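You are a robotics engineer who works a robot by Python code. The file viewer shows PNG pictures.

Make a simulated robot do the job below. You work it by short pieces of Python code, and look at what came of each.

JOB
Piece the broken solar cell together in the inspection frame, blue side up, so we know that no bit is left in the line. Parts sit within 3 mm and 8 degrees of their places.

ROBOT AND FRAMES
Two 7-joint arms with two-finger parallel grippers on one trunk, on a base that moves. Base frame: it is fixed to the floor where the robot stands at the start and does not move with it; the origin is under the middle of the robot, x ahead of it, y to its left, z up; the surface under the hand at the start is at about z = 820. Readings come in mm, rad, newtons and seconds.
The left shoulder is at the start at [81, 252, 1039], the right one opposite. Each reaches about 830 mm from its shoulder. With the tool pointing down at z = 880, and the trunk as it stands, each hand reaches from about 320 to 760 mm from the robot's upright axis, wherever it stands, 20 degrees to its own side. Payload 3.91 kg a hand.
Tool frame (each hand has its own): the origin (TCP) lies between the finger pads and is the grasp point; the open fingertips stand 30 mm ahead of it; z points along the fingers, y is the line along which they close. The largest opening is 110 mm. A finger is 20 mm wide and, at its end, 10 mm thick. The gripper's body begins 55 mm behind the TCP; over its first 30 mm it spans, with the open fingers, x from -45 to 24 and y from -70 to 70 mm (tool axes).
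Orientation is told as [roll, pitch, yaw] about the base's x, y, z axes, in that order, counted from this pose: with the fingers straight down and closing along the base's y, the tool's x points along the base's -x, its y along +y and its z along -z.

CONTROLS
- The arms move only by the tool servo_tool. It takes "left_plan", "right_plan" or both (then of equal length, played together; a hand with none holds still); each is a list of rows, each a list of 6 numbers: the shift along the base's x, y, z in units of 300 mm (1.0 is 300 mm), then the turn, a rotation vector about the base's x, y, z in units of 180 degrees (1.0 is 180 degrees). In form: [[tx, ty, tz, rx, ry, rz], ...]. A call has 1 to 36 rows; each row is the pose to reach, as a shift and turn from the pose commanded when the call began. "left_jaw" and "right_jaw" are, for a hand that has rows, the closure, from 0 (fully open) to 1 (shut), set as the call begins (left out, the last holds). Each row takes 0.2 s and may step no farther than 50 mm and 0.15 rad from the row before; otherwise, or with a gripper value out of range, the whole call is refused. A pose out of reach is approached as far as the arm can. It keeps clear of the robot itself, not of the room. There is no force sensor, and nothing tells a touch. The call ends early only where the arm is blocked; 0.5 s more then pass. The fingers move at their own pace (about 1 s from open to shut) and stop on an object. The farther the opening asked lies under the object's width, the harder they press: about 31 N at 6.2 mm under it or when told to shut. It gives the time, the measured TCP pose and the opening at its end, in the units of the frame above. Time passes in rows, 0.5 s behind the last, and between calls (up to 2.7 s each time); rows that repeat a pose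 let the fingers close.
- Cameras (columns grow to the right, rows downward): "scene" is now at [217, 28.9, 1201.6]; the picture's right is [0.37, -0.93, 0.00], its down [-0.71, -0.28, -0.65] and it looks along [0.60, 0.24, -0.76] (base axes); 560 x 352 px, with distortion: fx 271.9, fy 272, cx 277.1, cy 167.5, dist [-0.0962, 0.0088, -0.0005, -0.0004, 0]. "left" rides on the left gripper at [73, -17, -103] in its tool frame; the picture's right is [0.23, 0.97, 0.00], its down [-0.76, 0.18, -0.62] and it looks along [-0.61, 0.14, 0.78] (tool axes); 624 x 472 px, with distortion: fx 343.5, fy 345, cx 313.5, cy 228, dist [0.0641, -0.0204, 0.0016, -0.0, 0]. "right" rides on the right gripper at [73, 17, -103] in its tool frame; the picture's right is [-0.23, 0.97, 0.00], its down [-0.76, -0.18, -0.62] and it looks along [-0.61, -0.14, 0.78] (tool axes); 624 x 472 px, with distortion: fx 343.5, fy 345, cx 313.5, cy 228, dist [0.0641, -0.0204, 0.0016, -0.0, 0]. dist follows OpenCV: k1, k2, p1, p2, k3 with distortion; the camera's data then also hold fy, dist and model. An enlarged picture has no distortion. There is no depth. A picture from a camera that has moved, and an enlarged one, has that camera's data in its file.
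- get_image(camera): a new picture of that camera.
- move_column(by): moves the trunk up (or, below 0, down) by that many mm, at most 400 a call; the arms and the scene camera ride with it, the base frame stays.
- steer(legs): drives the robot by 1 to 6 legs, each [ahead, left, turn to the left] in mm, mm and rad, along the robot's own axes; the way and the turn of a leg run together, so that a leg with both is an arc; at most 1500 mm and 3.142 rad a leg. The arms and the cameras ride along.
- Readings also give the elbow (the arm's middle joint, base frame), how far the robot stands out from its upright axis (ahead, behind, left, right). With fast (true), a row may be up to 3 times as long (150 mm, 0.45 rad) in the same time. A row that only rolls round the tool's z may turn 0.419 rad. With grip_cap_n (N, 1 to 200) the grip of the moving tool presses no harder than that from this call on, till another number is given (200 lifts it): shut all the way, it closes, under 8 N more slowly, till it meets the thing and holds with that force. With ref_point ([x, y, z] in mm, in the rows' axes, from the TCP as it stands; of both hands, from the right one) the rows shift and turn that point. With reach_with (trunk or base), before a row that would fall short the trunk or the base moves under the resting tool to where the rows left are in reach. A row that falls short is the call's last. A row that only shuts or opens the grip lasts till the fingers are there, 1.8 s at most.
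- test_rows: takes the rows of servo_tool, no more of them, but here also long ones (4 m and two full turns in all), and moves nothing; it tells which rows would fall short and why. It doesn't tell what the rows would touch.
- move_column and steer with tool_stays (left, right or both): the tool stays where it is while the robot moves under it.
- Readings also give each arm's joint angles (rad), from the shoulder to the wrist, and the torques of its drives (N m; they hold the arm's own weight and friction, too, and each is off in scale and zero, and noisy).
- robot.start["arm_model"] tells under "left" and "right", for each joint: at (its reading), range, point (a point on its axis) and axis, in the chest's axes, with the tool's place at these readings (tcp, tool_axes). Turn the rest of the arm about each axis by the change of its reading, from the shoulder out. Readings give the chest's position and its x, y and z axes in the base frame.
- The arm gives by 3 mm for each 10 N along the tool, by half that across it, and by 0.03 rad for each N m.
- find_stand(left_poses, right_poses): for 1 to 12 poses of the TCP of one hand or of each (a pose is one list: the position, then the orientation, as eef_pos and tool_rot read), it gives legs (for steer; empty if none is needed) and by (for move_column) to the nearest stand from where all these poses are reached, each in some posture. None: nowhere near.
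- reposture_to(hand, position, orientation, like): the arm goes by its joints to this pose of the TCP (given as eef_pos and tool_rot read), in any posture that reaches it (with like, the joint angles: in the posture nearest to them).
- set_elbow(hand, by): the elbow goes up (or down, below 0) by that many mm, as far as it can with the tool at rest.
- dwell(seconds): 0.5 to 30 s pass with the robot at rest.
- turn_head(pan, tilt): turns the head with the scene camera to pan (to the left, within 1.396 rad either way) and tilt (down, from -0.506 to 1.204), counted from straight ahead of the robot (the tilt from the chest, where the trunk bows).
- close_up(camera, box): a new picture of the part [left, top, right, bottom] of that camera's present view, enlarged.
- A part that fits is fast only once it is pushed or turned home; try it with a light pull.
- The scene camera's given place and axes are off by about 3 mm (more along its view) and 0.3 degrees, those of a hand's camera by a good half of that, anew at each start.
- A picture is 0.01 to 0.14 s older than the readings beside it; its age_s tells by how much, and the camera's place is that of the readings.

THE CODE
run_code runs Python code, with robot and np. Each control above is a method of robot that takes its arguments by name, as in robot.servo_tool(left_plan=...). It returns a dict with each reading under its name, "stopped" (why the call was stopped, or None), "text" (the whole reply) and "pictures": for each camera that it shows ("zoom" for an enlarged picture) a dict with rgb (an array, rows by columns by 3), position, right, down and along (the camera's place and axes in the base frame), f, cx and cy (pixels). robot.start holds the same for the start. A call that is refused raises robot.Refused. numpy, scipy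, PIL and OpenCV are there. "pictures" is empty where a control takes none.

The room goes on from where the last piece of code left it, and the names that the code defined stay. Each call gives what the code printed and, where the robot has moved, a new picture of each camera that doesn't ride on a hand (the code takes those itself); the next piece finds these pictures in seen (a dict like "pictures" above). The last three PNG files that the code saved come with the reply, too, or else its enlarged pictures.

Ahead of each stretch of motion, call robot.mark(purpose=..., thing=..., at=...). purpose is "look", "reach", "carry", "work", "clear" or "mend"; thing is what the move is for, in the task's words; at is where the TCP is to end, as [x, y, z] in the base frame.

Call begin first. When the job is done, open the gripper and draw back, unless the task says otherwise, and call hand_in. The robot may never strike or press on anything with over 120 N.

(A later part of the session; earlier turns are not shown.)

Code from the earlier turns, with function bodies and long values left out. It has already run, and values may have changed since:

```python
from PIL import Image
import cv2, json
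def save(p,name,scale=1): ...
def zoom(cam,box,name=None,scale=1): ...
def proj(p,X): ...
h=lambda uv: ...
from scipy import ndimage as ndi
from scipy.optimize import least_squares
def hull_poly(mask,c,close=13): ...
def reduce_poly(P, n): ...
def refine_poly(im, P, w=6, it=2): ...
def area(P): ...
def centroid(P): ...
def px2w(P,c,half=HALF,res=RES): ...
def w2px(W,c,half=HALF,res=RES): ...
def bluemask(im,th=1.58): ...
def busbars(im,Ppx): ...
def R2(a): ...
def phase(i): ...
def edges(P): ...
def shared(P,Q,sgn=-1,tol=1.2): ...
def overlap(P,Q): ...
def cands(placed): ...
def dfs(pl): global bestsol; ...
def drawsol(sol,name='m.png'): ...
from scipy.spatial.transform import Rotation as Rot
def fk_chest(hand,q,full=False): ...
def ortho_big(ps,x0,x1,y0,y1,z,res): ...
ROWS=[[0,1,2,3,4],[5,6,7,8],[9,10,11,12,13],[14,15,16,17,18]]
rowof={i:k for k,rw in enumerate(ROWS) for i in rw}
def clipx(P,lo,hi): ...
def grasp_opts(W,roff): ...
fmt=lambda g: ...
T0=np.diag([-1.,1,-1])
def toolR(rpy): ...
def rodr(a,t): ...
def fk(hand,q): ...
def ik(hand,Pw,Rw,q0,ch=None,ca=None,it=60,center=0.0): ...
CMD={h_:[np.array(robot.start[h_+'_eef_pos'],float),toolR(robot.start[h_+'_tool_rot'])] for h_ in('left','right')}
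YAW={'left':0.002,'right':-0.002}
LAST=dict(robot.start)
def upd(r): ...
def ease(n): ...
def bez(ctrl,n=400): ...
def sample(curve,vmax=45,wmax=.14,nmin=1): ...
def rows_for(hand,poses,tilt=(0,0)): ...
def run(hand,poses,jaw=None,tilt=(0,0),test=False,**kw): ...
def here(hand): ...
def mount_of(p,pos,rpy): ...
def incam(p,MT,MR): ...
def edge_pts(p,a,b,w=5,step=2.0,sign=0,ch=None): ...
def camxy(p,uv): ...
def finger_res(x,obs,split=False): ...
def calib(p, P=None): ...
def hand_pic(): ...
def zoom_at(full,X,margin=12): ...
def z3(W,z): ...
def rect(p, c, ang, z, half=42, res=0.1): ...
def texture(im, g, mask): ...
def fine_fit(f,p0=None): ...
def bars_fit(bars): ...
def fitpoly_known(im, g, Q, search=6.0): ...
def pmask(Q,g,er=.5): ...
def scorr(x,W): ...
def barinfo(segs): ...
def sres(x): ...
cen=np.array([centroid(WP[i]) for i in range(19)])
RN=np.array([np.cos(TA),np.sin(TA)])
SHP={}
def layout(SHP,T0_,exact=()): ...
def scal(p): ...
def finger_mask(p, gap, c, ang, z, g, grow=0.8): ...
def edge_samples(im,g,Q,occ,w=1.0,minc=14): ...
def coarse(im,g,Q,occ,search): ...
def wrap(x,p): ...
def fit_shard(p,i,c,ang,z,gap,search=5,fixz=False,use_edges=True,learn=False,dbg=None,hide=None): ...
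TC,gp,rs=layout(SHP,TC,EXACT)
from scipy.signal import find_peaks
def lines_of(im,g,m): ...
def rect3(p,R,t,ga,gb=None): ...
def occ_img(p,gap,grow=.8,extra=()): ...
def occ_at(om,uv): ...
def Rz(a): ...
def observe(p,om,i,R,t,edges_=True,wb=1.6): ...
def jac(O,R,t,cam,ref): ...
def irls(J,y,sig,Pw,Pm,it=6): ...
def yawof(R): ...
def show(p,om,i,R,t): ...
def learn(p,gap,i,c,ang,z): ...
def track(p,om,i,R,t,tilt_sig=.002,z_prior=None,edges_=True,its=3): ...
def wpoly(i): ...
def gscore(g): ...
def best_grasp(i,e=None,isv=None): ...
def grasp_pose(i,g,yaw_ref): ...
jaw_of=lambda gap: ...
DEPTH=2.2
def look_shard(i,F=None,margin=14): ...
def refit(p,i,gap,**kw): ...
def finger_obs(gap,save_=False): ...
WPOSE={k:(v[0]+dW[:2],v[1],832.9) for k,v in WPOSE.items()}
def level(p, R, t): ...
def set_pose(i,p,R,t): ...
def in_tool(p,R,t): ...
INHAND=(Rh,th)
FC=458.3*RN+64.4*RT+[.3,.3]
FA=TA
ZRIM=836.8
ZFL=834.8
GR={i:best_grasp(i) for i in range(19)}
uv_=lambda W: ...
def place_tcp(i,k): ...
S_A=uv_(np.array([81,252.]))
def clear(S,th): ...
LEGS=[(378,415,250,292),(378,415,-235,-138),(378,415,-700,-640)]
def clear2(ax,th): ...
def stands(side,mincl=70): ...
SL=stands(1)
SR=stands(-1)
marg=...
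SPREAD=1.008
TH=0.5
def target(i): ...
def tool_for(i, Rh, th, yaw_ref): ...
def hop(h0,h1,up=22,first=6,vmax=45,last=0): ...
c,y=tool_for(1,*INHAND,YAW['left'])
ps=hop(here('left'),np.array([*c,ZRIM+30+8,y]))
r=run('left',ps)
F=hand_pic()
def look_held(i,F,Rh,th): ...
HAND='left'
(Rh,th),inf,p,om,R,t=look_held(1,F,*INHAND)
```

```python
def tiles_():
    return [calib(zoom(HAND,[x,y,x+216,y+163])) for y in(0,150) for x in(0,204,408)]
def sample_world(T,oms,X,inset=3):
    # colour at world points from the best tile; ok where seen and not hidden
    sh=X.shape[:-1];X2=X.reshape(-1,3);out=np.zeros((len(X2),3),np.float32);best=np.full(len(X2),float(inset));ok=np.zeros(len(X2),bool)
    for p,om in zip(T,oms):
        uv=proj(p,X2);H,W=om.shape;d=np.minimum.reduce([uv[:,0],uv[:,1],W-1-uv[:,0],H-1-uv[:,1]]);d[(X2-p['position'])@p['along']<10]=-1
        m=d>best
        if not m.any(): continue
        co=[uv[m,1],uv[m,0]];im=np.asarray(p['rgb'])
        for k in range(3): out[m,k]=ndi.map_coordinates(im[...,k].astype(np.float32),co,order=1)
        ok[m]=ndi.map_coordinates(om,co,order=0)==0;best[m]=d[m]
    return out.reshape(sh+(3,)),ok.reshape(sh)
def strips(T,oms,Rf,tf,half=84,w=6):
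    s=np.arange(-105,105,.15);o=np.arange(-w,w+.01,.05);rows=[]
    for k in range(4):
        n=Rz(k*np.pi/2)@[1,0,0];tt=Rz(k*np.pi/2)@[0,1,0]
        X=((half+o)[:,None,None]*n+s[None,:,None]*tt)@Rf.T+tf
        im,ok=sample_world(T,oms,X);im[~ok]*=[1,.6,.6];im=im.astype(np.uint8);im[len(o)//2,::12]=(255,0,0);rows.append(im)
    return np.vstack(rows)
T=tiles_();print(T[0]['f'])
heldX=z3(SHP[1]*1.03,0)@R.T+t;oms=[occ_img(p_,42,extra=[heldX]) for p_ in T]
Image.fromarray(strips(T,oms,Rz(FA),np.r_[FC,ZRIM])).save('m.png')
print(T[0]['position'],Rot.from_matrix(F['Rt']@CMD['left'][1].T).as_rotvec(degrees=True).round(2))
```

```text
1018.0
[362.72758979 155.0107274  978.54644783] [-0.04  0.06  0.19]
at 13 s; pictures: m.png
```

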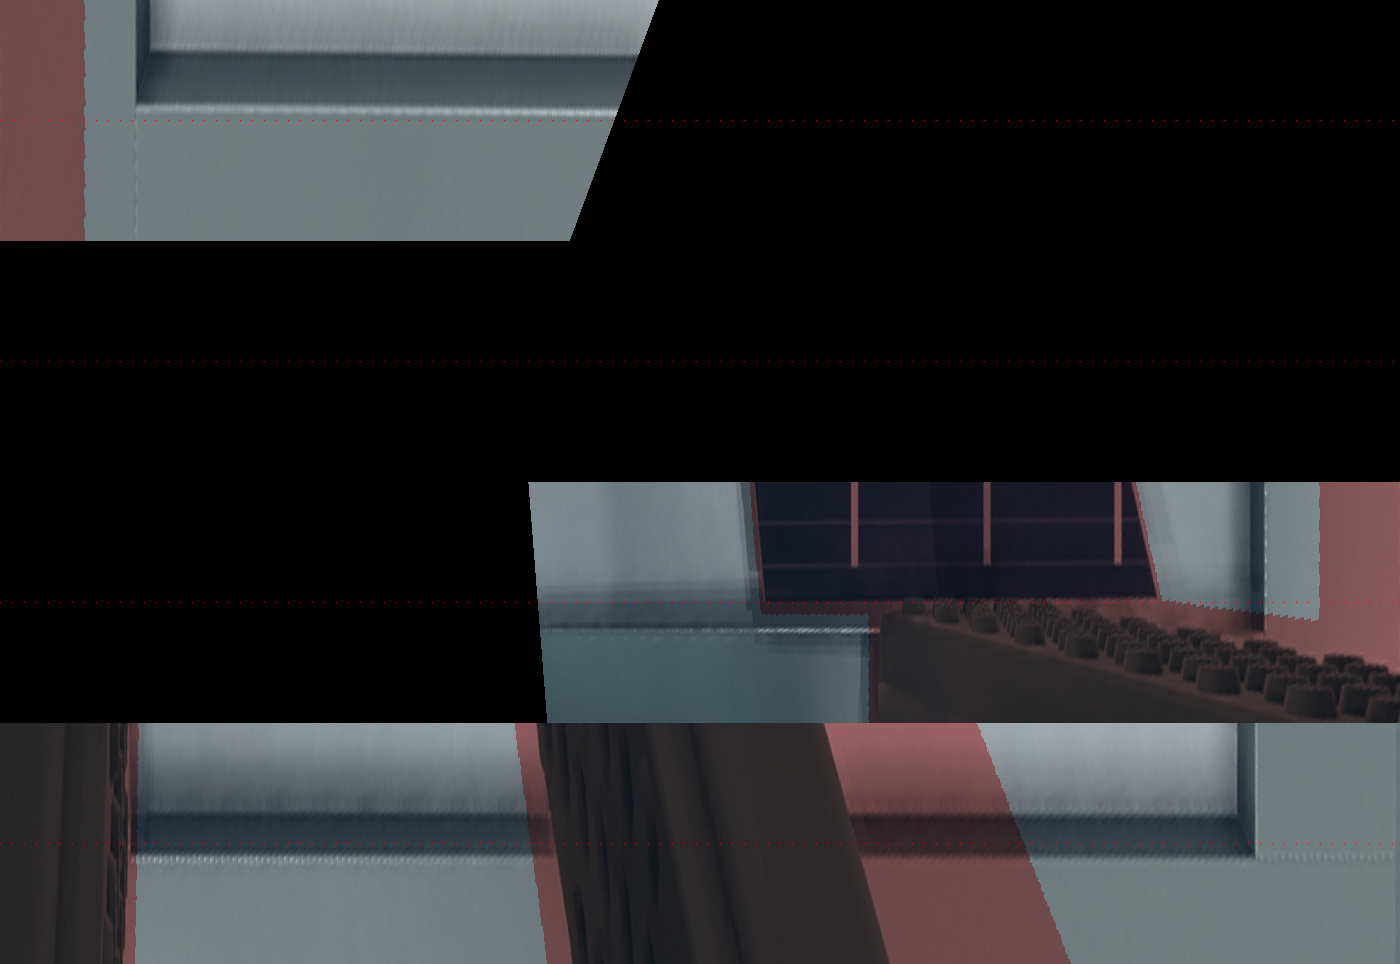

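```python
HALFW=84.15;RIM=2.0
PLACED={};VIEWS=[]
def frame_obs(T,oms,Rf,tf,w=3.0):
    out=[];o=np.arange(-w,w+.01,.04);cam=T[0]['position']
    for k in range(4):
        n=Rz(k*np.pi/2)@[1,0,0];tt=Rz(k*np.pi/2)@[0,1,0];s=np.arange(-80,80,.25)
        X=((HALFW+o)[:,None,None]*n+s[None,:,None]*tt+[0,0,RIM-.1])@Rf.T+tf
        im,ok=sample_world(T,oms,X);G=im.mean(2)
        for j in range(0,len(s),32):
            if not ok[:,j:j+32].all(): continue
            v=ndi.gaussian_filter1d(G[:,j:j+32].mean(1),1.5);d=np.abs(np.gradient(v));d[:4]=0;d[-4:]=0
            if d.max()<.8: continue
            pk,_=find_peaks(d,height=.42*d.max())
            if not len(pk): continue
            q=pk[-1];near=pk[pk>=q-10];q=near[d[near].argmax()]
            oo=o[q]+.02*(d[q-1]-d[q+1])/(d[q-1]-2*d[q]+d[q+1])
            out.append((k,((HALFW+oo)*n+s[j:j+32].mean()*tt+[0,0,RIM-.1])@Rf.T+tf))
    return out
def skew(v): return np.array([[0,-v[2],v[1]],[v[2],0,-v[0]],[-v[1],v[0],0]])
def edge_rows(V):
    Rf,tf=V['R'],V['t'];J=[];y=[];ks=[]
    for k,Xm in V['edges']:
        n=Rf@(Rz(k*np.pi/2)@[1,0,0]);N=Rf[:,2];d=Xm-V['cam'];X=V['cam']+d*((tf+N*(RIM-.1)-V['cam'])@N)/(d@N)
        u=n-N*(n@d)/(d@N);J.append(np.r_[u,np.cross(X-tf,u)]);y.append((X-tf)@n-HALFW);ks.append(k)
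    return np.array(J).reshape(-1,6),np.array(y),np.array(ks)
def solve_graph(only=None,its=4):
    vs=VIEWS if only is None else [only];ids=list(PLACED) if only is None else []
    n=6*(len(vs)+len(ids));col={i:6*(len(vs)+k) for k,i in enumerate(ids)}
    for it in range(its):
        A=np.zeros((n,n));b=np.zeros(n)
        def add(cols,J,y): A[np.ix_(cols,cols)]+=J.T@J;b[cols]+=J.T@y
        for vi,V in enumerate(vs):
            c0=np.arange(6*vi,6*vi+6);Rf,tf=V['R'],V['t'];tl=np.cross(Rf[:,2],[0,0,1.])
            w=np.array([1/V['sxy'],1/V['sxy'],1/V['sz'],1/.004,1/.004,1/.02]);add(c0,np.diag(w),w*np.r_[V['t0']-tf,tl[:2],wrap(V['a0']-yawof(Rf),2*np.pi)])
            J,y,ks=edge_rows(V)
            for k in set(ks):
                m=ks==k;sg=.12*np.sqrt(max(m.sum(),3)/2)
                e=y[m]-(np.median(y[m]) if it==0 else 0);w=1/sg/np.sqrt(1+(e/.3)**2)
                add(c0,J[m]*w[:,None],y[m]*w)
            for i,(Rm,tm,Lw) in V['sh'].items():
                if i not in PLACED: continue
                Rs,ts=PLACED[i];res=np.r_[tm-(tf+Rf@ts),Rot.from_matrix(Rm@(Rf@Rs).T).as_rotvec()]
                J=np.eye(6);J[:3,3:]=-skew(Rf@ts);cols=c0
                if i in col: J=np.c_[J,np.kron(np.eye(2),Rf)];cols=np.r_[c0,col[i]+np.arange(6)]
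                rr=Lw@res;w=1 if it==0 else 1/np.sqrt(1+(rr@rr)/25)
                add(cols,w*Lw@J,w*rr)
        for i in ids:
            Rs,ts=PLACED[i];tl=np.cross(Rs[:,2],[0,0,1.]);flat=np.linalg.norm(tl)<.005
            w=np.array([1e-3,1e-3,1/(.2 if flat else 1),1/(.002 if flat else .03),1/(.002 if flat else .03),1e-3]);add(col[i]+np.arange(6),np.diag(w),w*np.r_[0,0,TH-ts[2],tl[:2],0])
        C=np.linalg.inv(A);x=C@b
        for vi,V in enumerate(vs):
            d=x[6*vi:6*vi+6];V['t']=V['t']+d[:3];V['R']=Rot.from_rotvec(d[3:]).as_matrix()@V['R'];V['C']=C[6*vi:6*vi+6,6*vi:6*vi+6]
        for i in ids:
            d=x[col[i]:col[i]+6];Rs,ts=PLACED[i];PLACED[i]=(Rot.from_rotvec(d[3:]).as_matrix()@Rs,ts+d[:3])
def measure_shard(F,i,R,t,gap,extra,tilt_sig=.01,minobs=25):
    X=z3(SHP[i],0)@R.T+t;uv=proj(F,X)
    if uv[:,0].max()<25 or uv[:,0].min()>599 or uv[:,1].max()<25 or uv[:,1].min()>300 or ((X-F['position'])@F['along']).min()<20: return None
    uvc=np.clip(uv,[0,0],[623,320])
    if np.ptp(uvc[:,0])<25 or np.ptp(uvc[:,1])<20: return None
    p=calib(zoom(HAND,[int(max(0,uvc[:,0].min()-6)),int(max(0,uvc[:,1].min()-6)),int(min(623,uvc[:,0].max()+6)),int(uvc[:,1].max()+6)]));om=occ_img(p,gap,extra=extra)
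    for it in range(4):
        O,im,occ=observe(p,om,i,R,t,False)
        if (O[:,6]==1).sum()<minobs or (O[:,6]==0).sum()<4: return None
        J=jac(O,R,t,p['position'],t);tl=np.cross(R[:,2],[0,0,1.])
        x,r_,C=irls(J,O[:,4],O[:,5]*(3 if it==0 else .8),np.array([.2,.2,.5,1/tilt_sig,1/tilt_sig,10]),np.array([0,0,0,tl[0],tl[1],0]));t=t+x[:3];R=Rot.from_rotvec(x[3:]).as_matrix()@R
    e=np.abs(O[:,4]-J@x)
    if np.median(e[O[:,6]==1])>.03 or np.median(e[O[:,6]==0])>.03: return None
    C=C+np.diag([.02,.02,.04,.0005,.0005,.0003])**2
    return R,t,np.linalg.cholesky(np.linalg.inv(C)).T
def register(held=None,F=None,prior=None,keep=True,sxy=1.5,sz=.7,maxsh=6):
    # frame pose in the present view; held=(i,Rh,th)
    F=hand_pic() if F is None else F;gap=LAST[HAND+'_finger_gap'];extra=[]
    if held: i,Rh,th=held;Q=SHP[i];extra=[(z3(Q*(1+1.2/np.linalg.norm(Q,axis=1))[:,None],0)@Rh.T+th)@F['Rt'].T+F['Pt']]
    T=tiles_();oms=[occ_img(p_,gap,extra=extra) for p_ in T]
    t0=np.r_[FC,ZFL];V=dict(R=Rz(FA),t=t0.copy(),t0=t0,a0=FA,sxy=sxy,sz=sz,cam=F['position'],sh={},Rt=F['Rt'],Pt=F['Pt'],hand=HAND)
    if prior is not None: V['R'],V['t']=prior
    for w in((3.0,1.6) if prior is None else (1.8,)):
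        V['edges']=frame_obs(T,oms,V['R'],V['t'],w);solve_graph(V)
    tip=V['R'].T@(F['Pt']-V['t']);n=0
    for j in sorted(PLACED,key=lambda j:np.linalg.norm(PLACED[j][1][:2]-tip[:2])):
        m=measure_shard(F,j,V['R']@PLACED[j][0],V['t']+V['R']@PLACED[j][1],gap,extra)
        if m: V['sh'][j]=m;n+=1;solve_graph(V)
        if n>=maxsh: break
    if keep: VIEWS.append(V);solve_graph()
    V['_T']=(T,oms,F);return V
def report(V):
    J,y,ks=edge_rows(V);s={int(k):(int((ks==k).sum()),round(float(np.median(y[ks==k])),2)) for k in set(ks)}
    sh={i:(m[1]-(V['t']+V['R']@PLACED[i][1])).round(2).tolist() for i,m in V['sh'].items() if i in PLACED}
    return f"frame {(V['t']-V['t0']).round(2)} yaw {np.degrees(yawof(V['R'])-V['a0']):.2f} sd {np.sqrt(np.diag(V['C']))[:3].round(2)} edges {s} shards {sh}"
def held_error(V,i,Rh,th):
    Rt=V['R'].T@V['Rt'];Pt=V['R'].T@(V['Pt']-V['t']);R=Rt@Rh;t=Pt+Rt@th
    return t[:2]-TC[i]*SPREAD,yawof(R),Pt,Rt,t
INHAND=(Rh,th)
V=register((1,Rh,th),F);print(report(V));e,ea,Pt,Rt,ts=held_error(V,1,Rh,th);print(e.round(2),np.degrees(ea).round(2),(Pt+Rt@[0,0,30]).round(2),np.degrees(np.cross([0,0,-1],Rt[:,2])).round(2))
print(edge_rows(V)[1].round(2))
Image.fromarray(strips(*V['_T'][:2],V['R'],V['t']+[0,0,RIM])).save('m.png')
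```

```text
frame [-1.08 -0.45  0.42] yaw -0.04 sd [0.1  0.37 0.33] edges {0: (8, 0.01), 2: (4, 0.01), 3: (9, 0.0)} shards {}
[1.11 0.22] 0.23 [-61.28 -32.5    9.63] [-0.1   0.08  0.  ]
[-0.05 -0.05 -0.03 -0.    0.02  0.03  0.05  0.07  0.02  0.01  0.01 -0.01
  0.01  0.01  0.01  0.01  0.   -0.   -0.01 -0.   -0.01]
at 13 s; pictures: m.png
```

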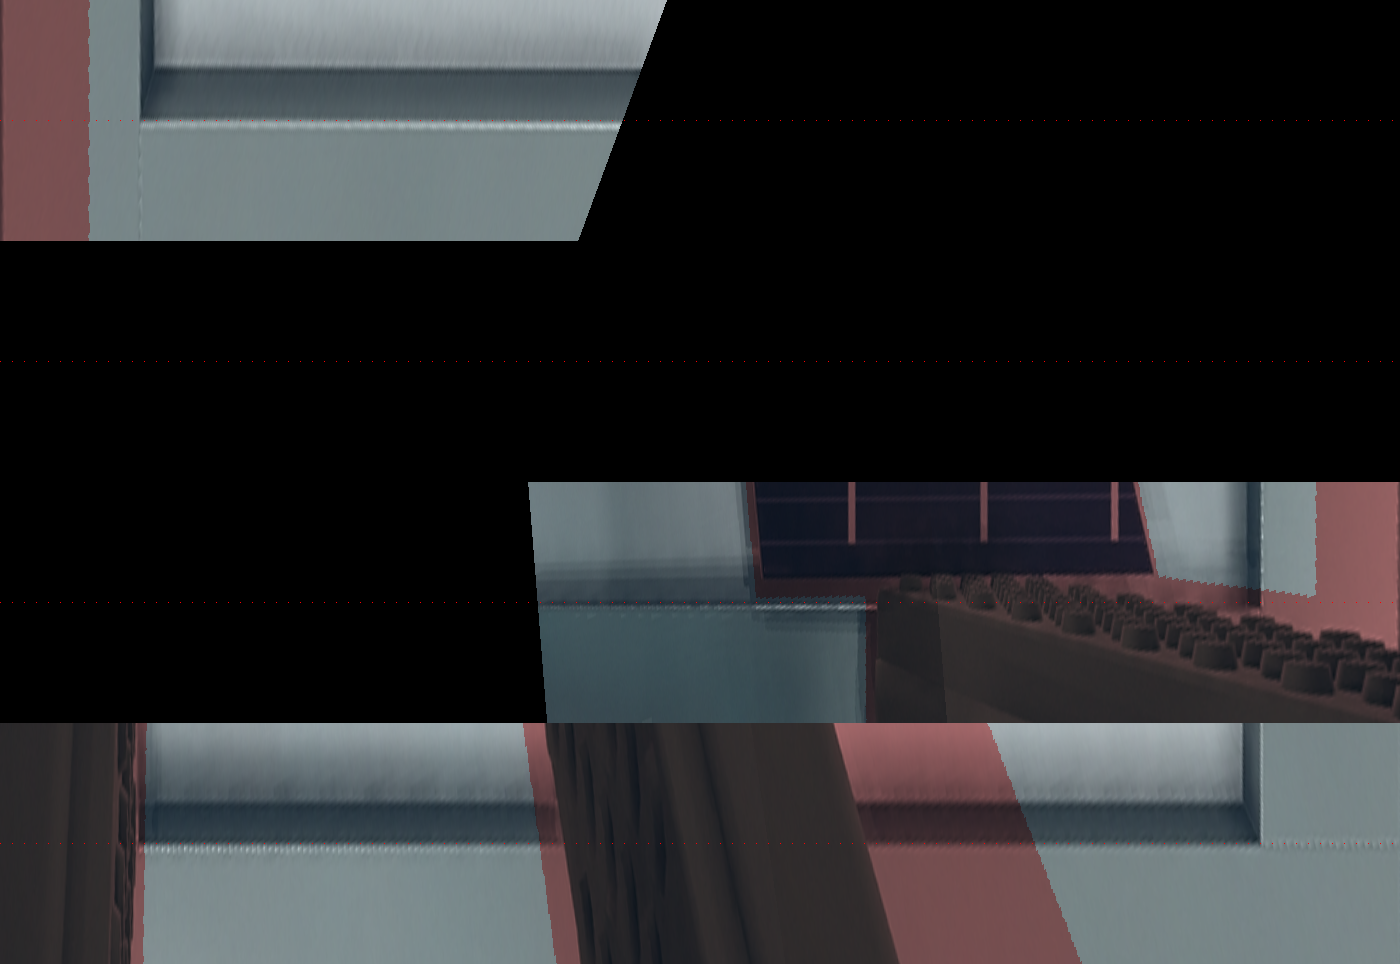

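```python
HALFW=84.03;RIM=1.85   # height of the rim's inner edge under its bevel, +0.1
RIMTOP=2.0
solve_graph();print(report(V))
def under_fingers(Pxy,Rt,gap,opening=8):
    top=0;yw=Rt[:2,:2]
    for s in(-1,1):
        q=np.array([(-10.7,s*(gap/2-.3)),(10.7,s*(gap/2-.3)),(10.7,s*(gap/2+opening+11)),(-10.7,s*(gap/2+opening+11))])@yw.T+Pxy
        if np.abs(q).max()>83.7: top=max(top,RIMTOP)
        for j,(Rs,ts) in PLACED.items():
            X=z3(SHP[j],0)@Rs.T+ts;a,I=cv2.intersectConvexConvex(q.astype(np.float32),X[:,:2].astype(np.float32))
            if a>0.01:
                I=I.reshape(-1,2);N=Rs[:,2];top=max(top,(ts[2]-((I-ts[:2])@N[:2])/N[2]).max())
    return top
def corr_pose(V,i,Rh,th,clear_=.8):
    e,ea,Pt,Rt,ts=held_error(V,i,Rh,th);tip=Pt+Rt@[0,0,30]
    new=ts[:2]-e+R2(-ea)@(tip[:2]-ts[:2]);gap=LAST[HAND+'_finger_gap']
    top=under_fingers(new,Rz(-ea)@Rt,gap)
    low=min((Pt+Rt@[x,y,30])[2] for x in(-10,10) for y in(-gap/2-5,gap/2+5))
    d=np.r_[new-tip[:2],top+clear_-low];h0=here(HAND)
    return h0+np.r_[Rz(yawof(V['R']))@d,-ea],dict(e=e.round(2).tolist(),ea=round(float(np.degrees(ea)),2),clear=round(float(low-top),2),top=round(float(top),2),drop=round(float(ts[2]-TH),2))
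def lower(h1):
    h0=here(HAND);return run(HAND,sample(bez([h0,[*h1[:2],(h0[2]+h1[2])/2,h1[3]],h1]),vmax=5,nmin=3))
h1,inf=corr_pose(V,1,*INHAND);print(inf,h1.round(2))
r=lower(h1);F=hand_pic();INHAND,inf,*_=look_held(1,F,*INHAND)
V=register((1,*INHAND),F,prior=(V['R'].copy(),V['t'].copy()));print(report(V));h1,inf=corr_pose(V,1,*INHAND);print(inf,(h1-here(HAND)).round(2))
save(F,'l.png',2)
```

```text
frame [-1.19 -0.48  0.69] yaw -0.01 sd [0.1  0.37 0.33] edges {0: (8, 0.01), 2: (4, 0.01), 3: (9, 0.01)} shards {}
{'e': [1.2, 0.27], 'ea': 0.2, 'clear': 7.33, 'top': 2.0, 'drop': 10.77} [387.12  84.67 868.27  -1.44]
frame [-1.13 -0.25  0.45] yaw 0.12 sd [0.11 0.39 0.35] edges {0: (7, 0.0), 2: (3, 0.01), 3: (9, 0.0)} shards {}
{'e': [-0.23, -0.1], 'ea': -0.39, 'clear': 0.92, 'top': 2.0, 'drop': 4.44} [ 0.25  0.16 -0.12  0.01]
at 14 s; pictures: scene, l.png
```

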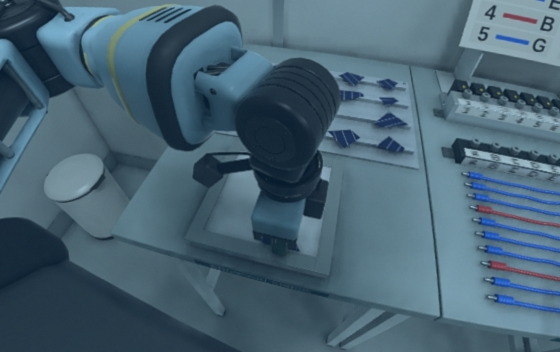

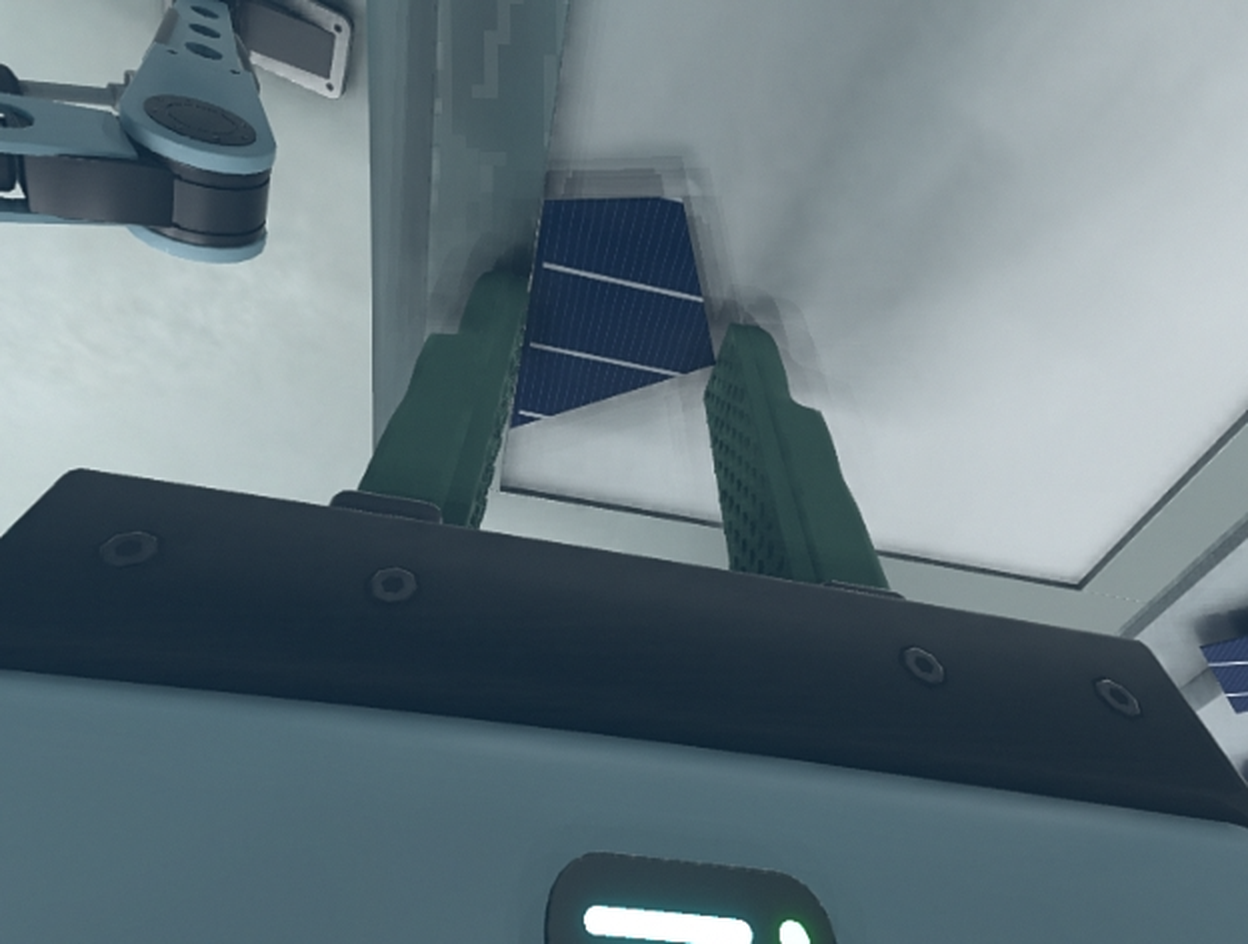

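```python
h1,inf=corr_pose(V,1,*INHAND,clear_=.6)
r=run('left',np.array([h1]));F=hand_pic();INHAND,inf,*_=look_held(1,F,*INHAND)
V=register((1,*INHAND),F,prior=(V['R'].copy(),V['t'].copy()));print(report(V));h1,inf=corr_pose(V,1,*INHAND);print(inf,(h1-here(HAND)).round(2))
def worst(V,i,Rh,th):
    e,ea,Pt,Rt,ts=held_error(V,i,Rh,th);return np.linalg.norm(SHP[i]@R2(ea).T-SHP[i]+e,axis=1).max()
print(worst(V,1,*INHAND))
```

```text
frame [-0.87 -0.05  0.25] yaw 0.15 sd [0.11 0.39 0.35] edges {0: (7, 0.0), 2: (3, 0.0), 3: (7, -0.0)} shards {}
{'e': [-0.29, -0.16], 'ea': 0.06, 'clear': 0.8, 'top': 2.0, 'drop': 4.3} [ 0.26  0.19  0.   -0.  ]
0.35550727820397193
at 15 s; pictures: scene, 142_zoom.png, 143_zoom.png, 144_zoom.png
```

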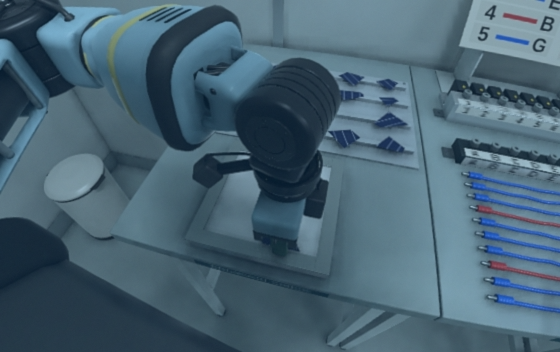

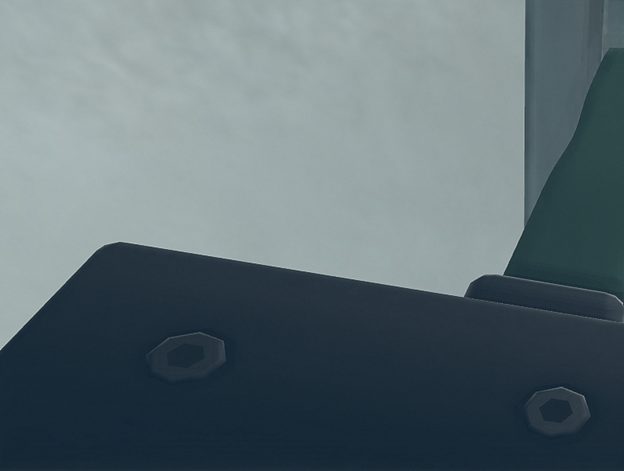

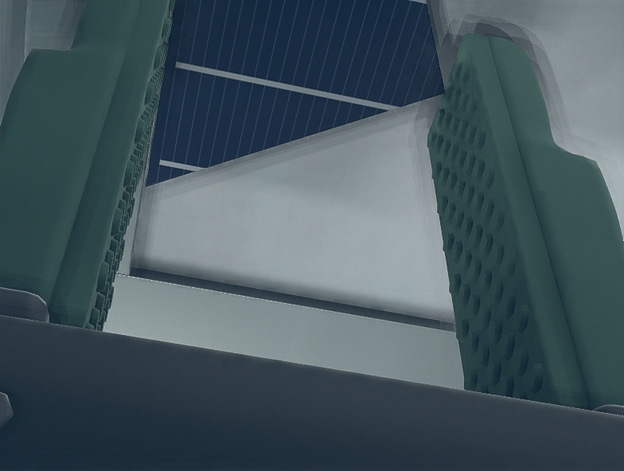

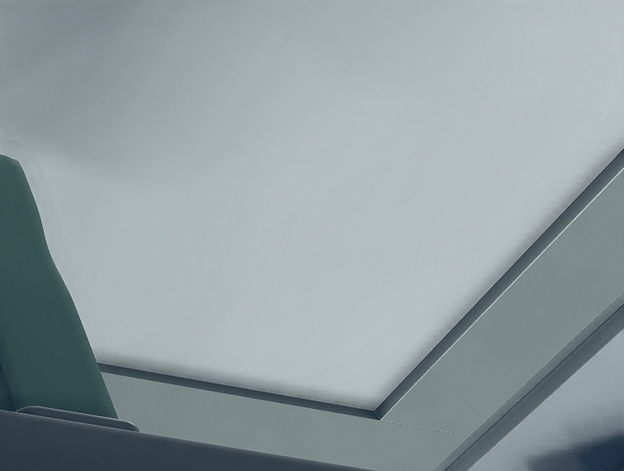

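```python
def release(i,V,Rh,th,extra=7):
    h0=here(HAND);robot.mark(purpose='clear',thing=f'solar cell shard {i}',at=[float(v) for v in h0[:3]])
    e,ea,Pt,Rt,ts=held_error(V,i,Rh,th)
    r=run(HAND,np.array([h0]),jaw=jaw_of(LAST[HAND+'_finger_gap']+extra))
    F=hand_pic();V2=register(None,F,prior=(V['R'].copy(),V['t'].copy()),keep=False)
    gap=r[HAND+'_finger_gap'];R=V2['R']@Rz(ea);t=V2['t']+V2['R']@np.r_[ts[:2],TH]
    p=zoom_at(F,z3(SHP[i],0)@R.T+t,14);om=occ_img(p,gap)
    return V2,F,p,om,R,t,(e,ea)
def find_placed(i,V2,F,p,om,R,t,before):
    gap=LAST[HAND+'_finger_gap'];best=None
    m=measure_shard(F,i,R,t,gap,[],tilt_sig=.03)
    if m is None: print('NOT FOUND near its place');return None
    V2['sh'][i]=m;PLACED[i]=(V2['R'].T@m[0],V2['R'].T@(m[1]-V2['t']));VIEWS.append(V2);solve_graph()
    Rs,ts=PLACED[i];O,im,occ=observe(p,om,i,m[0],m[1],True);E=O[O[:,6]==2]
    chk=np.linalg.lstsq(E[:,2:4],E[:,4],rcond=None)[0].round(2) if len(E)>12 else None
    print(f'shard {i}: err',(ts[:2]-TC[i]*SPREAD).round(2),'yaw',np.degrees(yawof(Rs)).round(2),'z',ts[2].round(2),'tilt',np.degrees(np.cross([0,0,1.],Rs[:,2]))[:2].round(2),'| before',before[0].round(2),np.degrees(before[1]).round(2),'| edge check',chk,len(E))
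    return m
rel=release(1,V,*INHAND);print(LAST['time'],LAST['left_finger_gap']);m=find_placed(1,*rel);print(report(rel[0]))
save(rel[2],'z1.png',2)
```

```text
15.2 49.0
shard 1: err [-0.22  0.16] yaw 0.03 z 0.23 tilt [0.04 0.16] | before [-0.29 -0.16] 0.06 | edge check [-0.01  0.04] 129
frame [-0.22 -0.29  0.1 ] yaw 0.06 sd [0.11 0.15 0.14] edges {0: (7, 0.04), 2: (13, 0.05), 3: (9, 0.01)} shards {1: [0.0, -0.0, -0.01]}
at 15 s; pictures: scene, z1.png
```

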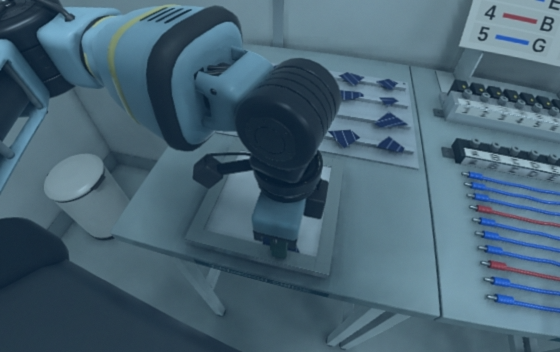

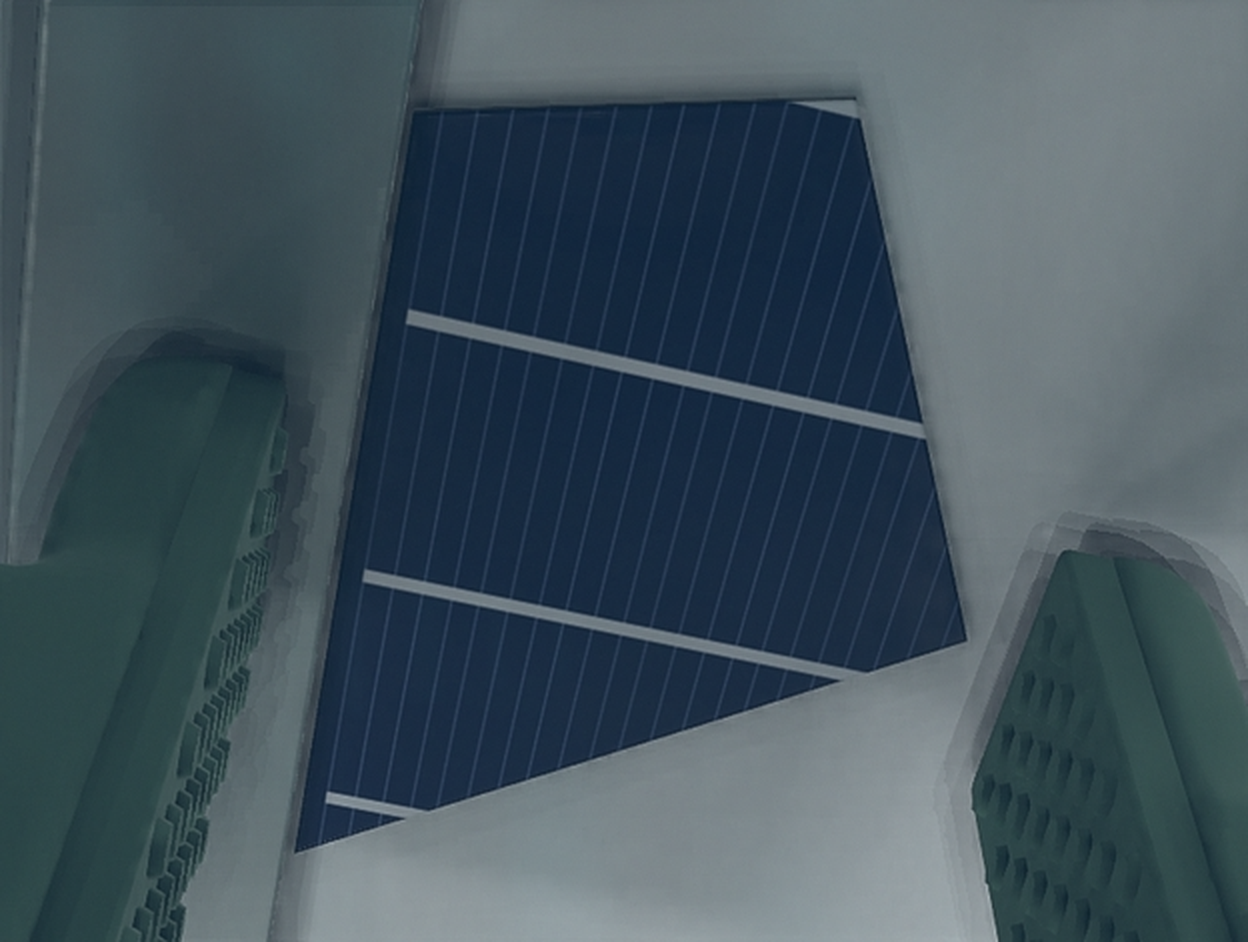

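```python
for V_ in VIEWS:
    Rt=V_['R'].T@V_['Rt'];Pt=V_['R'].T@(V_['Pt']-V_['t'])
    print('tip',(Pt+Rt@[0,0,30]).round(2),'cmd',(Rz(-FA)@(V_['Pt']-np.r_[FC,ZFL+30])).round(2),'rpy',Rot.from_matrix(Rt@T0).as_euler('xyz',degrees=True).round(2))
def yaw_plan(i,g,lo_pick,hi_pick,lo_pl,hi_pl,cur):
    best=None
    for k in(-2,-1,0,1,2):
        c,y=grasp_pose(i,g,np.radians(-82));y+=k*np.pi
        if not lo_pick<np.degrees(y)<hi_pick: continue
        for m_ in(-1,0,1):
            y2=y+wrap(FA-WPOSE[i][1],2*np.pi)+2*np.pi*m_
            if lo_pl<np.degrees(y2)<hi_pl:
                cost=abs(y-cur)+abs(y2-y)+.7*abs(y2+1.43)
                if best is None or cost<best[0]: best=(cost,y,y2)
    return best[1:]
def go_hover(i,g,y,above=13):
    c,y=grasp_pose(i,g,y);zg=WPOSE[i][2]-DEPTH+30
    ps=hop(here(HAND),np.array([*c,zg+above,y]),up=18,first=5)
    t=run(HAND,ps,test=True)
    if not t.startswith('every'): print(t);return None
    robot.mark(purpose='reach',thing=f'solar cell shard {i}',at=[float(c[0]),float(c[1]),float(zg)])
    return run(HAND,ps,jaw=jaw_of(g['w']+9))
def see_shard(i,F=None):
    p=look_shard(i,F,margin=22);gap=LAST[HAND+'_finger_gap']
    R,t,inf=learn(p,gap,i,*WPOSE[i]);om=occ_img(p,gap)
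    print(i,set_pose(i,p,R,t),inf);return p,om,R,t
i=6;g=best_grasp(i);yp,ypl=yaw_plan(i,g,-190,120,-245,75,YAW['left']);print(fmt(g),np.degrees([yp,ypl]))
r=go_hover(i,g,yp);print(r['time'],r['left_finger_gap'])
p,om,R,t=see_shard(i);Image.fromarray(show(p,om,i,R,t)).save('m.png')
```

```text
tip [-61.19 -32.46   9.39] cmd [-62.4  -32.76  10.  ] rpy [ -0.11  -0.1  -89.84]
tip [-62.68 -32.87   3.07] cmd [-63.63 -33.04   3.47] rpy [ -0.25  -0.2  -90.43]
tip [-62.69 -32.9    2.93] cmd [-63.36 -32.92   3.15] rpy [ -0.22  -0.21 -89.98]
tip [-63.33 -32.64   3.22] cmd [-63.36 -32.92   3.15] rpy [ -0.48  -0.22 -90.01]
e=2.0 s=8.0 w=35.6 m=5.1 ang=0.0 cl=3.9 com=-3.8 xv=4.9 beta=22.3 [ -59.92870884 -172.33361647]
17.9 45.1
6 {'d': [1.15, -0.9, -0.39], 'da': -0.13, 'tooltilt': [-0.12, 0.05], 'z': 832.51} {'n': [19, 68, 0], 'rms': [0.001, 0.004, None], 'sz': 0.1, 'tilt': [0.05, 0.08], 'snap': 0.013, 'nf': 18, 'dTC': (-0.02, 0.04), 'dshape': 0.13, 'bars': [18.51], 'alledges': True}
at 18 s; pictures: scene, m.png
```

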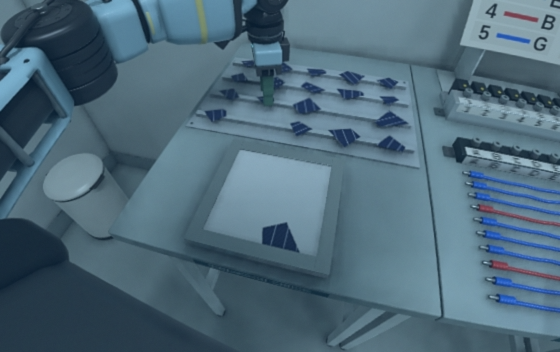

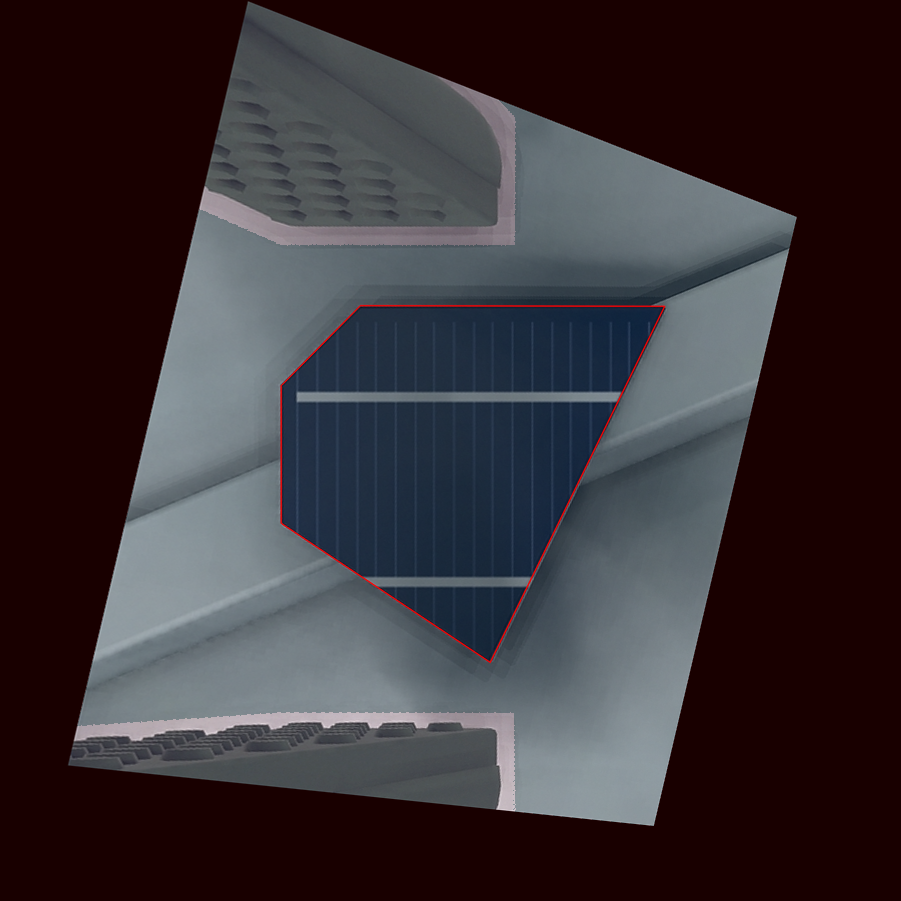

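```python
ROFF={i:(np.median(cen[ROWS[rowof[i]]]@RN)-cen[i]@RN) for i in range(19)}
def best_grasp(i,e=None,isv=None):
    if i in GSEL: e,isv=GSEL[i]
    o=[g for g in grasp_opts(wpoly(i),WPOSE[i][0]@RN+ROFF[i]) if (e is None or g['e']==e) and (isv is None or g['isv']==isv)]
    return max(o,key=gscore)
GSEL={i:(GR[i]['e'],GR[i]['isv']) for i in range(19)}
def pinch(i,force=4):
    g=best_grasp(i);c,y=grasp_pose(i,g,YAW[HAND]);zg=WPOSE[i][2]-DEPTH+30
    h0=here(HAND);r=run(HAND,sample(bez([h0,[*c,h0[2]-3,y],[*c,zg+3,y],[*c,zg,y]]),vmax=8,nmin=3))
    p=look_shard(i);R,t,inf,om=refit(p,i,r[HAND+'_finger_gap']);s=set_pose(i,p,R,t)
    if np.abs(s['d']).max()>2 or np.abs(s['tooltilt']).max()>1.5: print('UNEXPECTED',s,inf);save(p,'z1.png',2);return None
    g=best_grasp(i);c,y=grasp_pose(i,g,YAW[HAND]);zg=WPOSE[i][2]-DEPTH+30
    r=run(HAND,np.array([[*c,zg,y]]*2),jaw=1.0,grip_cap_n=force)
    p=look_shard(i);R,t,inf,om=refit(p,i,r[HAND+'_finger_gap']);Rh,th=in_tool(p,R,t)
    print('pinch',fmt(g),'| down',s['d'],'| gap',r[HAND+'_finger_gap'],inf['rms'],inf['tilt'],'depth',(30-th[2]).round(2));print('   ',(z3(SHP[i],0)@Rh.T+th).round(1).tolist())
    return Rh,th
def carry(i,held,ypl,above=7):
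    c,y=tool_for(i,*held,ypl);ps=hop(here(HAND),np.array([*c,ZFL+2+30+above,y]))
    t=run(HAND,ps,test=True)
    if not t.startswith('every'): print(t);return None
    robot.mark(purpose='carry',thing=f'solar cell shard {i}',at=[float(c[0]),float(c[1]),float(ZFL+32)])
    r=run(HAND,ps);return survey(i,held)
def survey(i,held,V=None):
    F=hand_pic();h2,inf,*_=look_held(i,F,*held)
    slip=np.abs(z3(SHP[i],0)@(h2[0]-held[0]).T+h2[1]-held[1]).max()
    V=register((i,*h2),F,prior=None if V is None else (V['R'].copy(),V['t'].copy()))
    print('  t',LAST['time'],'slip',slip.round(2),inf['rms'],report(V));print('    ',corr_pose(V,i,*h2)[1],'worst',worst(V,i,*h2).round(2))
    return h2,V
FC=FC+[-.6,-.3];ZFL+=.3
INHAND=pinch(i)
if INHAND and abs(LAST['left_finger_gap']-best_grasp(i)['w'])<1.5:
    INHAND,V=carry(i,INHAND,ypl);save(V['_T'][2],'l.png',2)
```

```text
pinch e=2.0 s=8.0 w=35.6 m=4.9 ang=0.0 cl=3.9 com=-3.9 xv=5.1 beta=22.4 | down [-0.5, 1.05, 0.18] | gap 35.4 [0.0, 0.005, 0.018] [0.08, 0.05] depth 2.66
    [[-15.7, -3.8, 27.4], [-15.7, 9.9, 27.4], [-7.8, 17.9, 27.4], [22.6, 17.9, 27.3], [5.2, -17.7, 27.3]]
  t 23.6 slip 0.06 [0.0, 0.004, 0.029] frame [-1.19  0.14  0.22] yaw 0.19 sd [0.1  0.1  0.22] edges {2: (8, 0.05), 3: (4, 0.07)} shards {1: [-0.01, 0.01, -0.03]}
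     {'e': [0.83, -0.12], 'ea': -0.09, 'clear': 6.83, 'top': 2.0, 'drop': 11.2} worst 0.87
at 24 s; pictures: scene, l.png
```

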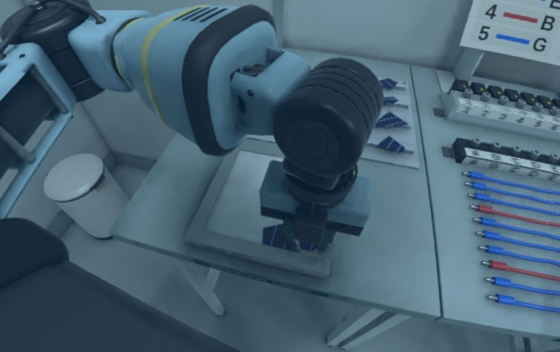

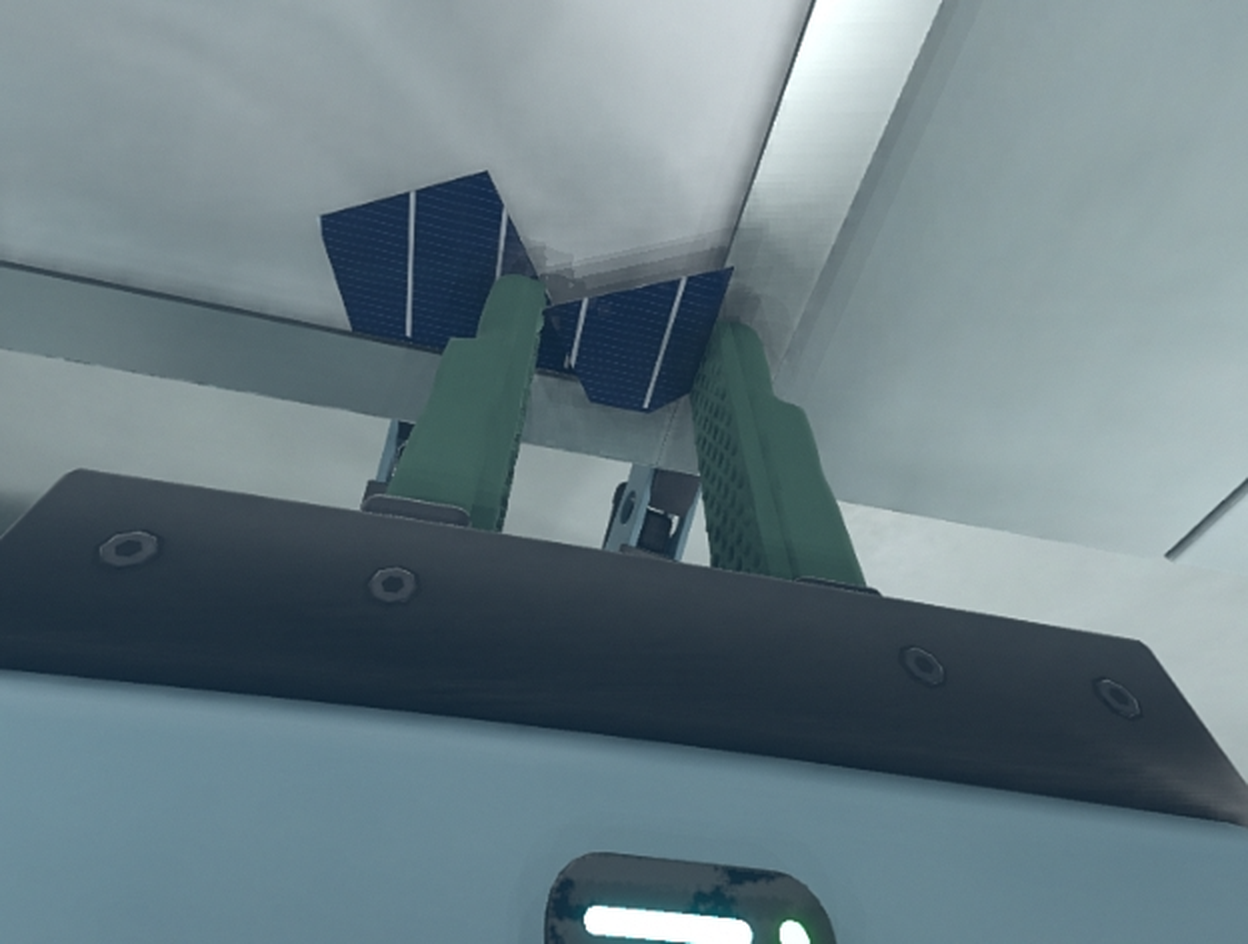

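```python
def contacts():
    PP={i:SHP[i]+TC[i] for i in SHP};con=[]
    SQ=np.array([[-83,-83],[83,-83],[83,83],[-83,83.]])
    for i in range(19):
        for a,b in edges(PP[i]):
            L=np.linalg.norm(b-a);t=(b-a)/L;n=np.array([t[1],-t[0]])
            for j in list(range(i+1,19))+[-1]:
                for c,d in edges(SQ if j<0 else PP[j]):
                    u=(d-c)/np.linalg.norm(d-c)
                    if (1 if j<0 else -1)*(u@t)<np.cos(np.radians(4)): continue
                    s0,s1=sorted([(c-a)@t,(d-a)@t]);lo,hi=max(0,s0),min(L,s1)
                    if hi-lo<1 or abs((a+t*(lo+hi)/2-c)@np.array([u[1],-u[0]]))>2.5: continue
                    for s in(lo,hi): con.append((i,j,a+t*s,n))
    return con
CON=contacts();G0=.35
def disp_of(i): Rs,ts=PLACED[i];return np.r_[ts[:2]-TC[i],yawof(Rs)]
def gaps(D,only=None):
    out=[]
    for i,j,x,n in CON:
        if only is not None and only not in(i,j): continue
        f=lambda k:D[k][:2]+D[k][2]*np.array([-(x-TC[k])[1],(x-TC[k])[0]])
        out.append((i,j,(1+G0/2-n@f(i)) if j<0 else G0+n@(f(j)-f(i))))
    return out
def plan_goals():
    global GOAL
    free=[i for i in range(19) if i not in PLACED];D={i:disp_of(i) for i in PLACED}
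    def res(x):
        for k,i in enumerate(free): D[i]=np.r_[x[3*k:3*k+2],x[3*k+2]/30]
        g=np.array([v[2]-(.1 if v[1]<0 else 0) for v in gaps(D)])
        nom=np.concatenate([np.r_[TC[i]*(SPREAD-1),0] for i in free])
        return np.r_[np.exp(-g/.4),(x-nom)*.12]
    if free:
        x=least_squares(res,np.concatenate([np.r_[TC[i]*(SPREAD-1),0] for i in free])).x;res(x)
    GOAL=dict(D);return np.min([v[2] for v in gaps(D)])
def target(i): return FC+R2(FA)@(TC[i]+GOAL[i][:2]),FA+GOAL[i][2]
def held_error(V,i,Rh,th):
    Rt=V['R'].T@V['Rt'];Pt=V['R'].T@(V['Pt']-V['t']);R=Rt@Rh;t=Pt+Rt@th
    return t[:2]-TC[i]-GOAL[i][:2],yawof(R)-GOAL[i][2],Pt,Rt,t
def min_gaps(i,e,ea):
    D=dict(GOAL);D.update({j:disp_of(j) for j in PLACED});D[i]=GOAL[i]+np.r_[e,ea];g=gaps(D,i)
    hard=[v[2] for v in g if v[1]<0 or (v[0] if v[1]==i else v[1]) in PLACED];soft=[v[2] for v in g if v[1]>=0 and (v[0] if v[1]==i else v[1]) not in PLACED]
    return round(float(min(hard+[9])),2),round(float(min(soft+[9])),2)
print(plan_goals(),{k:v.round(2).tolist() for k,v in GOAL.items()})
def settle(i,held,V,tries=2):
    h1,inf=corr_pose(V,i,*held);lower(h1)
    for k in range(tries+1):
        held,V=survey(i,held,V);h1,inf=corr_pose(V,i,*held);e,ea,*_=held_error(V,i,*held);hard,soft=min_gaps(i,e,ea);print('     gaps',hard,soft)
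        ok=hard>.18 and soft>.05 and .25<inf['clear']<1.7
        if ok or k==tries: return held,V,ok
        run(HAND,np.array([h1]))
def let_go(i,held,V):
    e,ea,Pt,Rt,ts=held_error(V,i,*held);gap=LAST[HAND+'_finger_gap'];h0=here(HAND)
    robot.mark(purpose='clear',thing=f'solar cell shard {i}',at=[float(v) for v in h0[:3]])
    r=run(HAND,np.array([h0]),jaw=jaw_of(gap+7));gap=r[HAND+'_finger_gap']
    F=hand_pic();V2=register(None,F,prior=(V['R'].copy(),V['t'].copy()),keep=False)
    R=V2['R']@Rz(ea+GOAL[i][2]);t=V2['t']+V2['R']@np.r_[ts[:2],TH];p=zoom_at(F,z3(SHP[i],0)@R.T+t,30);om=occ_img(p,gap);save(p,'z1.png',1.5)
    m=measure_shard(F,i,R,t,gap,[],tilt_sig=.03)
    if m is None: print('NOT FOUND near its place');return None
    V2['sh'][i]=m;PLACED[i]=(V2['R'].T@m[0],V2['R'].T@(m[1]-V2['t']));VIEWS.append(V2);solve_graph()
    Rs,ts2=PLACED[i];d=disp_of(i)-GOAL[i];O,im,occ=observe(p,om,i,m[0],m[1],True);E=O[O[:,6]==2]
    chk=np.linalg.lstsq(E[:,2:4],E[:,4],rcond=1e-2)[0].round(2) if len(E)>12 else None
    print(f'PLACED {i}: err',d[:2].round(2),'yaw',np.degrees(d[2]).round(2),'z',ts2[2].round(2),'tilt',np.degrees(np.cross([0,0,1.],Rs[:,2]))[:2].round(2),'| before',e.round(2),np.degrees(ea).round(2),'| edge check',chk,len(E),'gaps',min_gaps(i,d[:2],d[2]))
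    for V_ in VIEWS[:-1]: V_.pop('_T',None)
    plan_goals();return V2
INHAND,V,ok=settle(6,INHAND,V)
if ok: V=let_go(6,INHAND,V)
```

```text
0.4580355368371678 {1: [-0.72, 0.08, 0.0], 0: [-0.56, 0.5, -0.0], 2: [0.05, 0.5, 0.0], 3: [0.53, -0.04, 0.0], 4: [0.18, 0.27, -0.0], 5: [0.02, -0.18, 0.0], 6: [-0.53, -0.45, -0.0], 7: [0.33, -0.12, 0.0], 8: [0.1, 0.09, 0.0], 9: [0.49, 0.32, 0.0], 10: [0.36, -0.47, 0.0], 11: [-0.42, -0.29, -0.0], 12: [0.57, -0.38, 0.0], 13: [0.03, -0.45, 0.0], 14: [-0.28, 0.47, -0.0], 15: [-0.22, 0.18, 0.0], 16: [0.36, 0.53, 0.0], 17: [-0.22, -0.08, 0.0], 18: [-0.5, 0.31, -0.0]}
  t 24.4 slip 0.01 [0.001, 0.004, 0.036] frame [-1.51  0.39 -0.07] yaw 0.14 sd [0.09 0.08 0.19] edges {2: (8, 0.02), 3: (4, 0.06)} shards {1: [-0.0, 0.0, -0.01]}
     {'e': [0.65, -0.32], 'ea': -0.01, 'clear': 1.38, 'top': 2.0, 'drop': 5.64} worst 0.73
     gaps 0.4 0.06
PLACED 6: err [ 0.92 -0.27] yaw 0.04 z 0.3 tilt [-0.02 -0.02] | before [ 0.65 -0.32] -0.01 | edge check [0.04 0.03] 76 gaps (0.45, -0.21)
at 25 s; pictures: scene, z1.png
```

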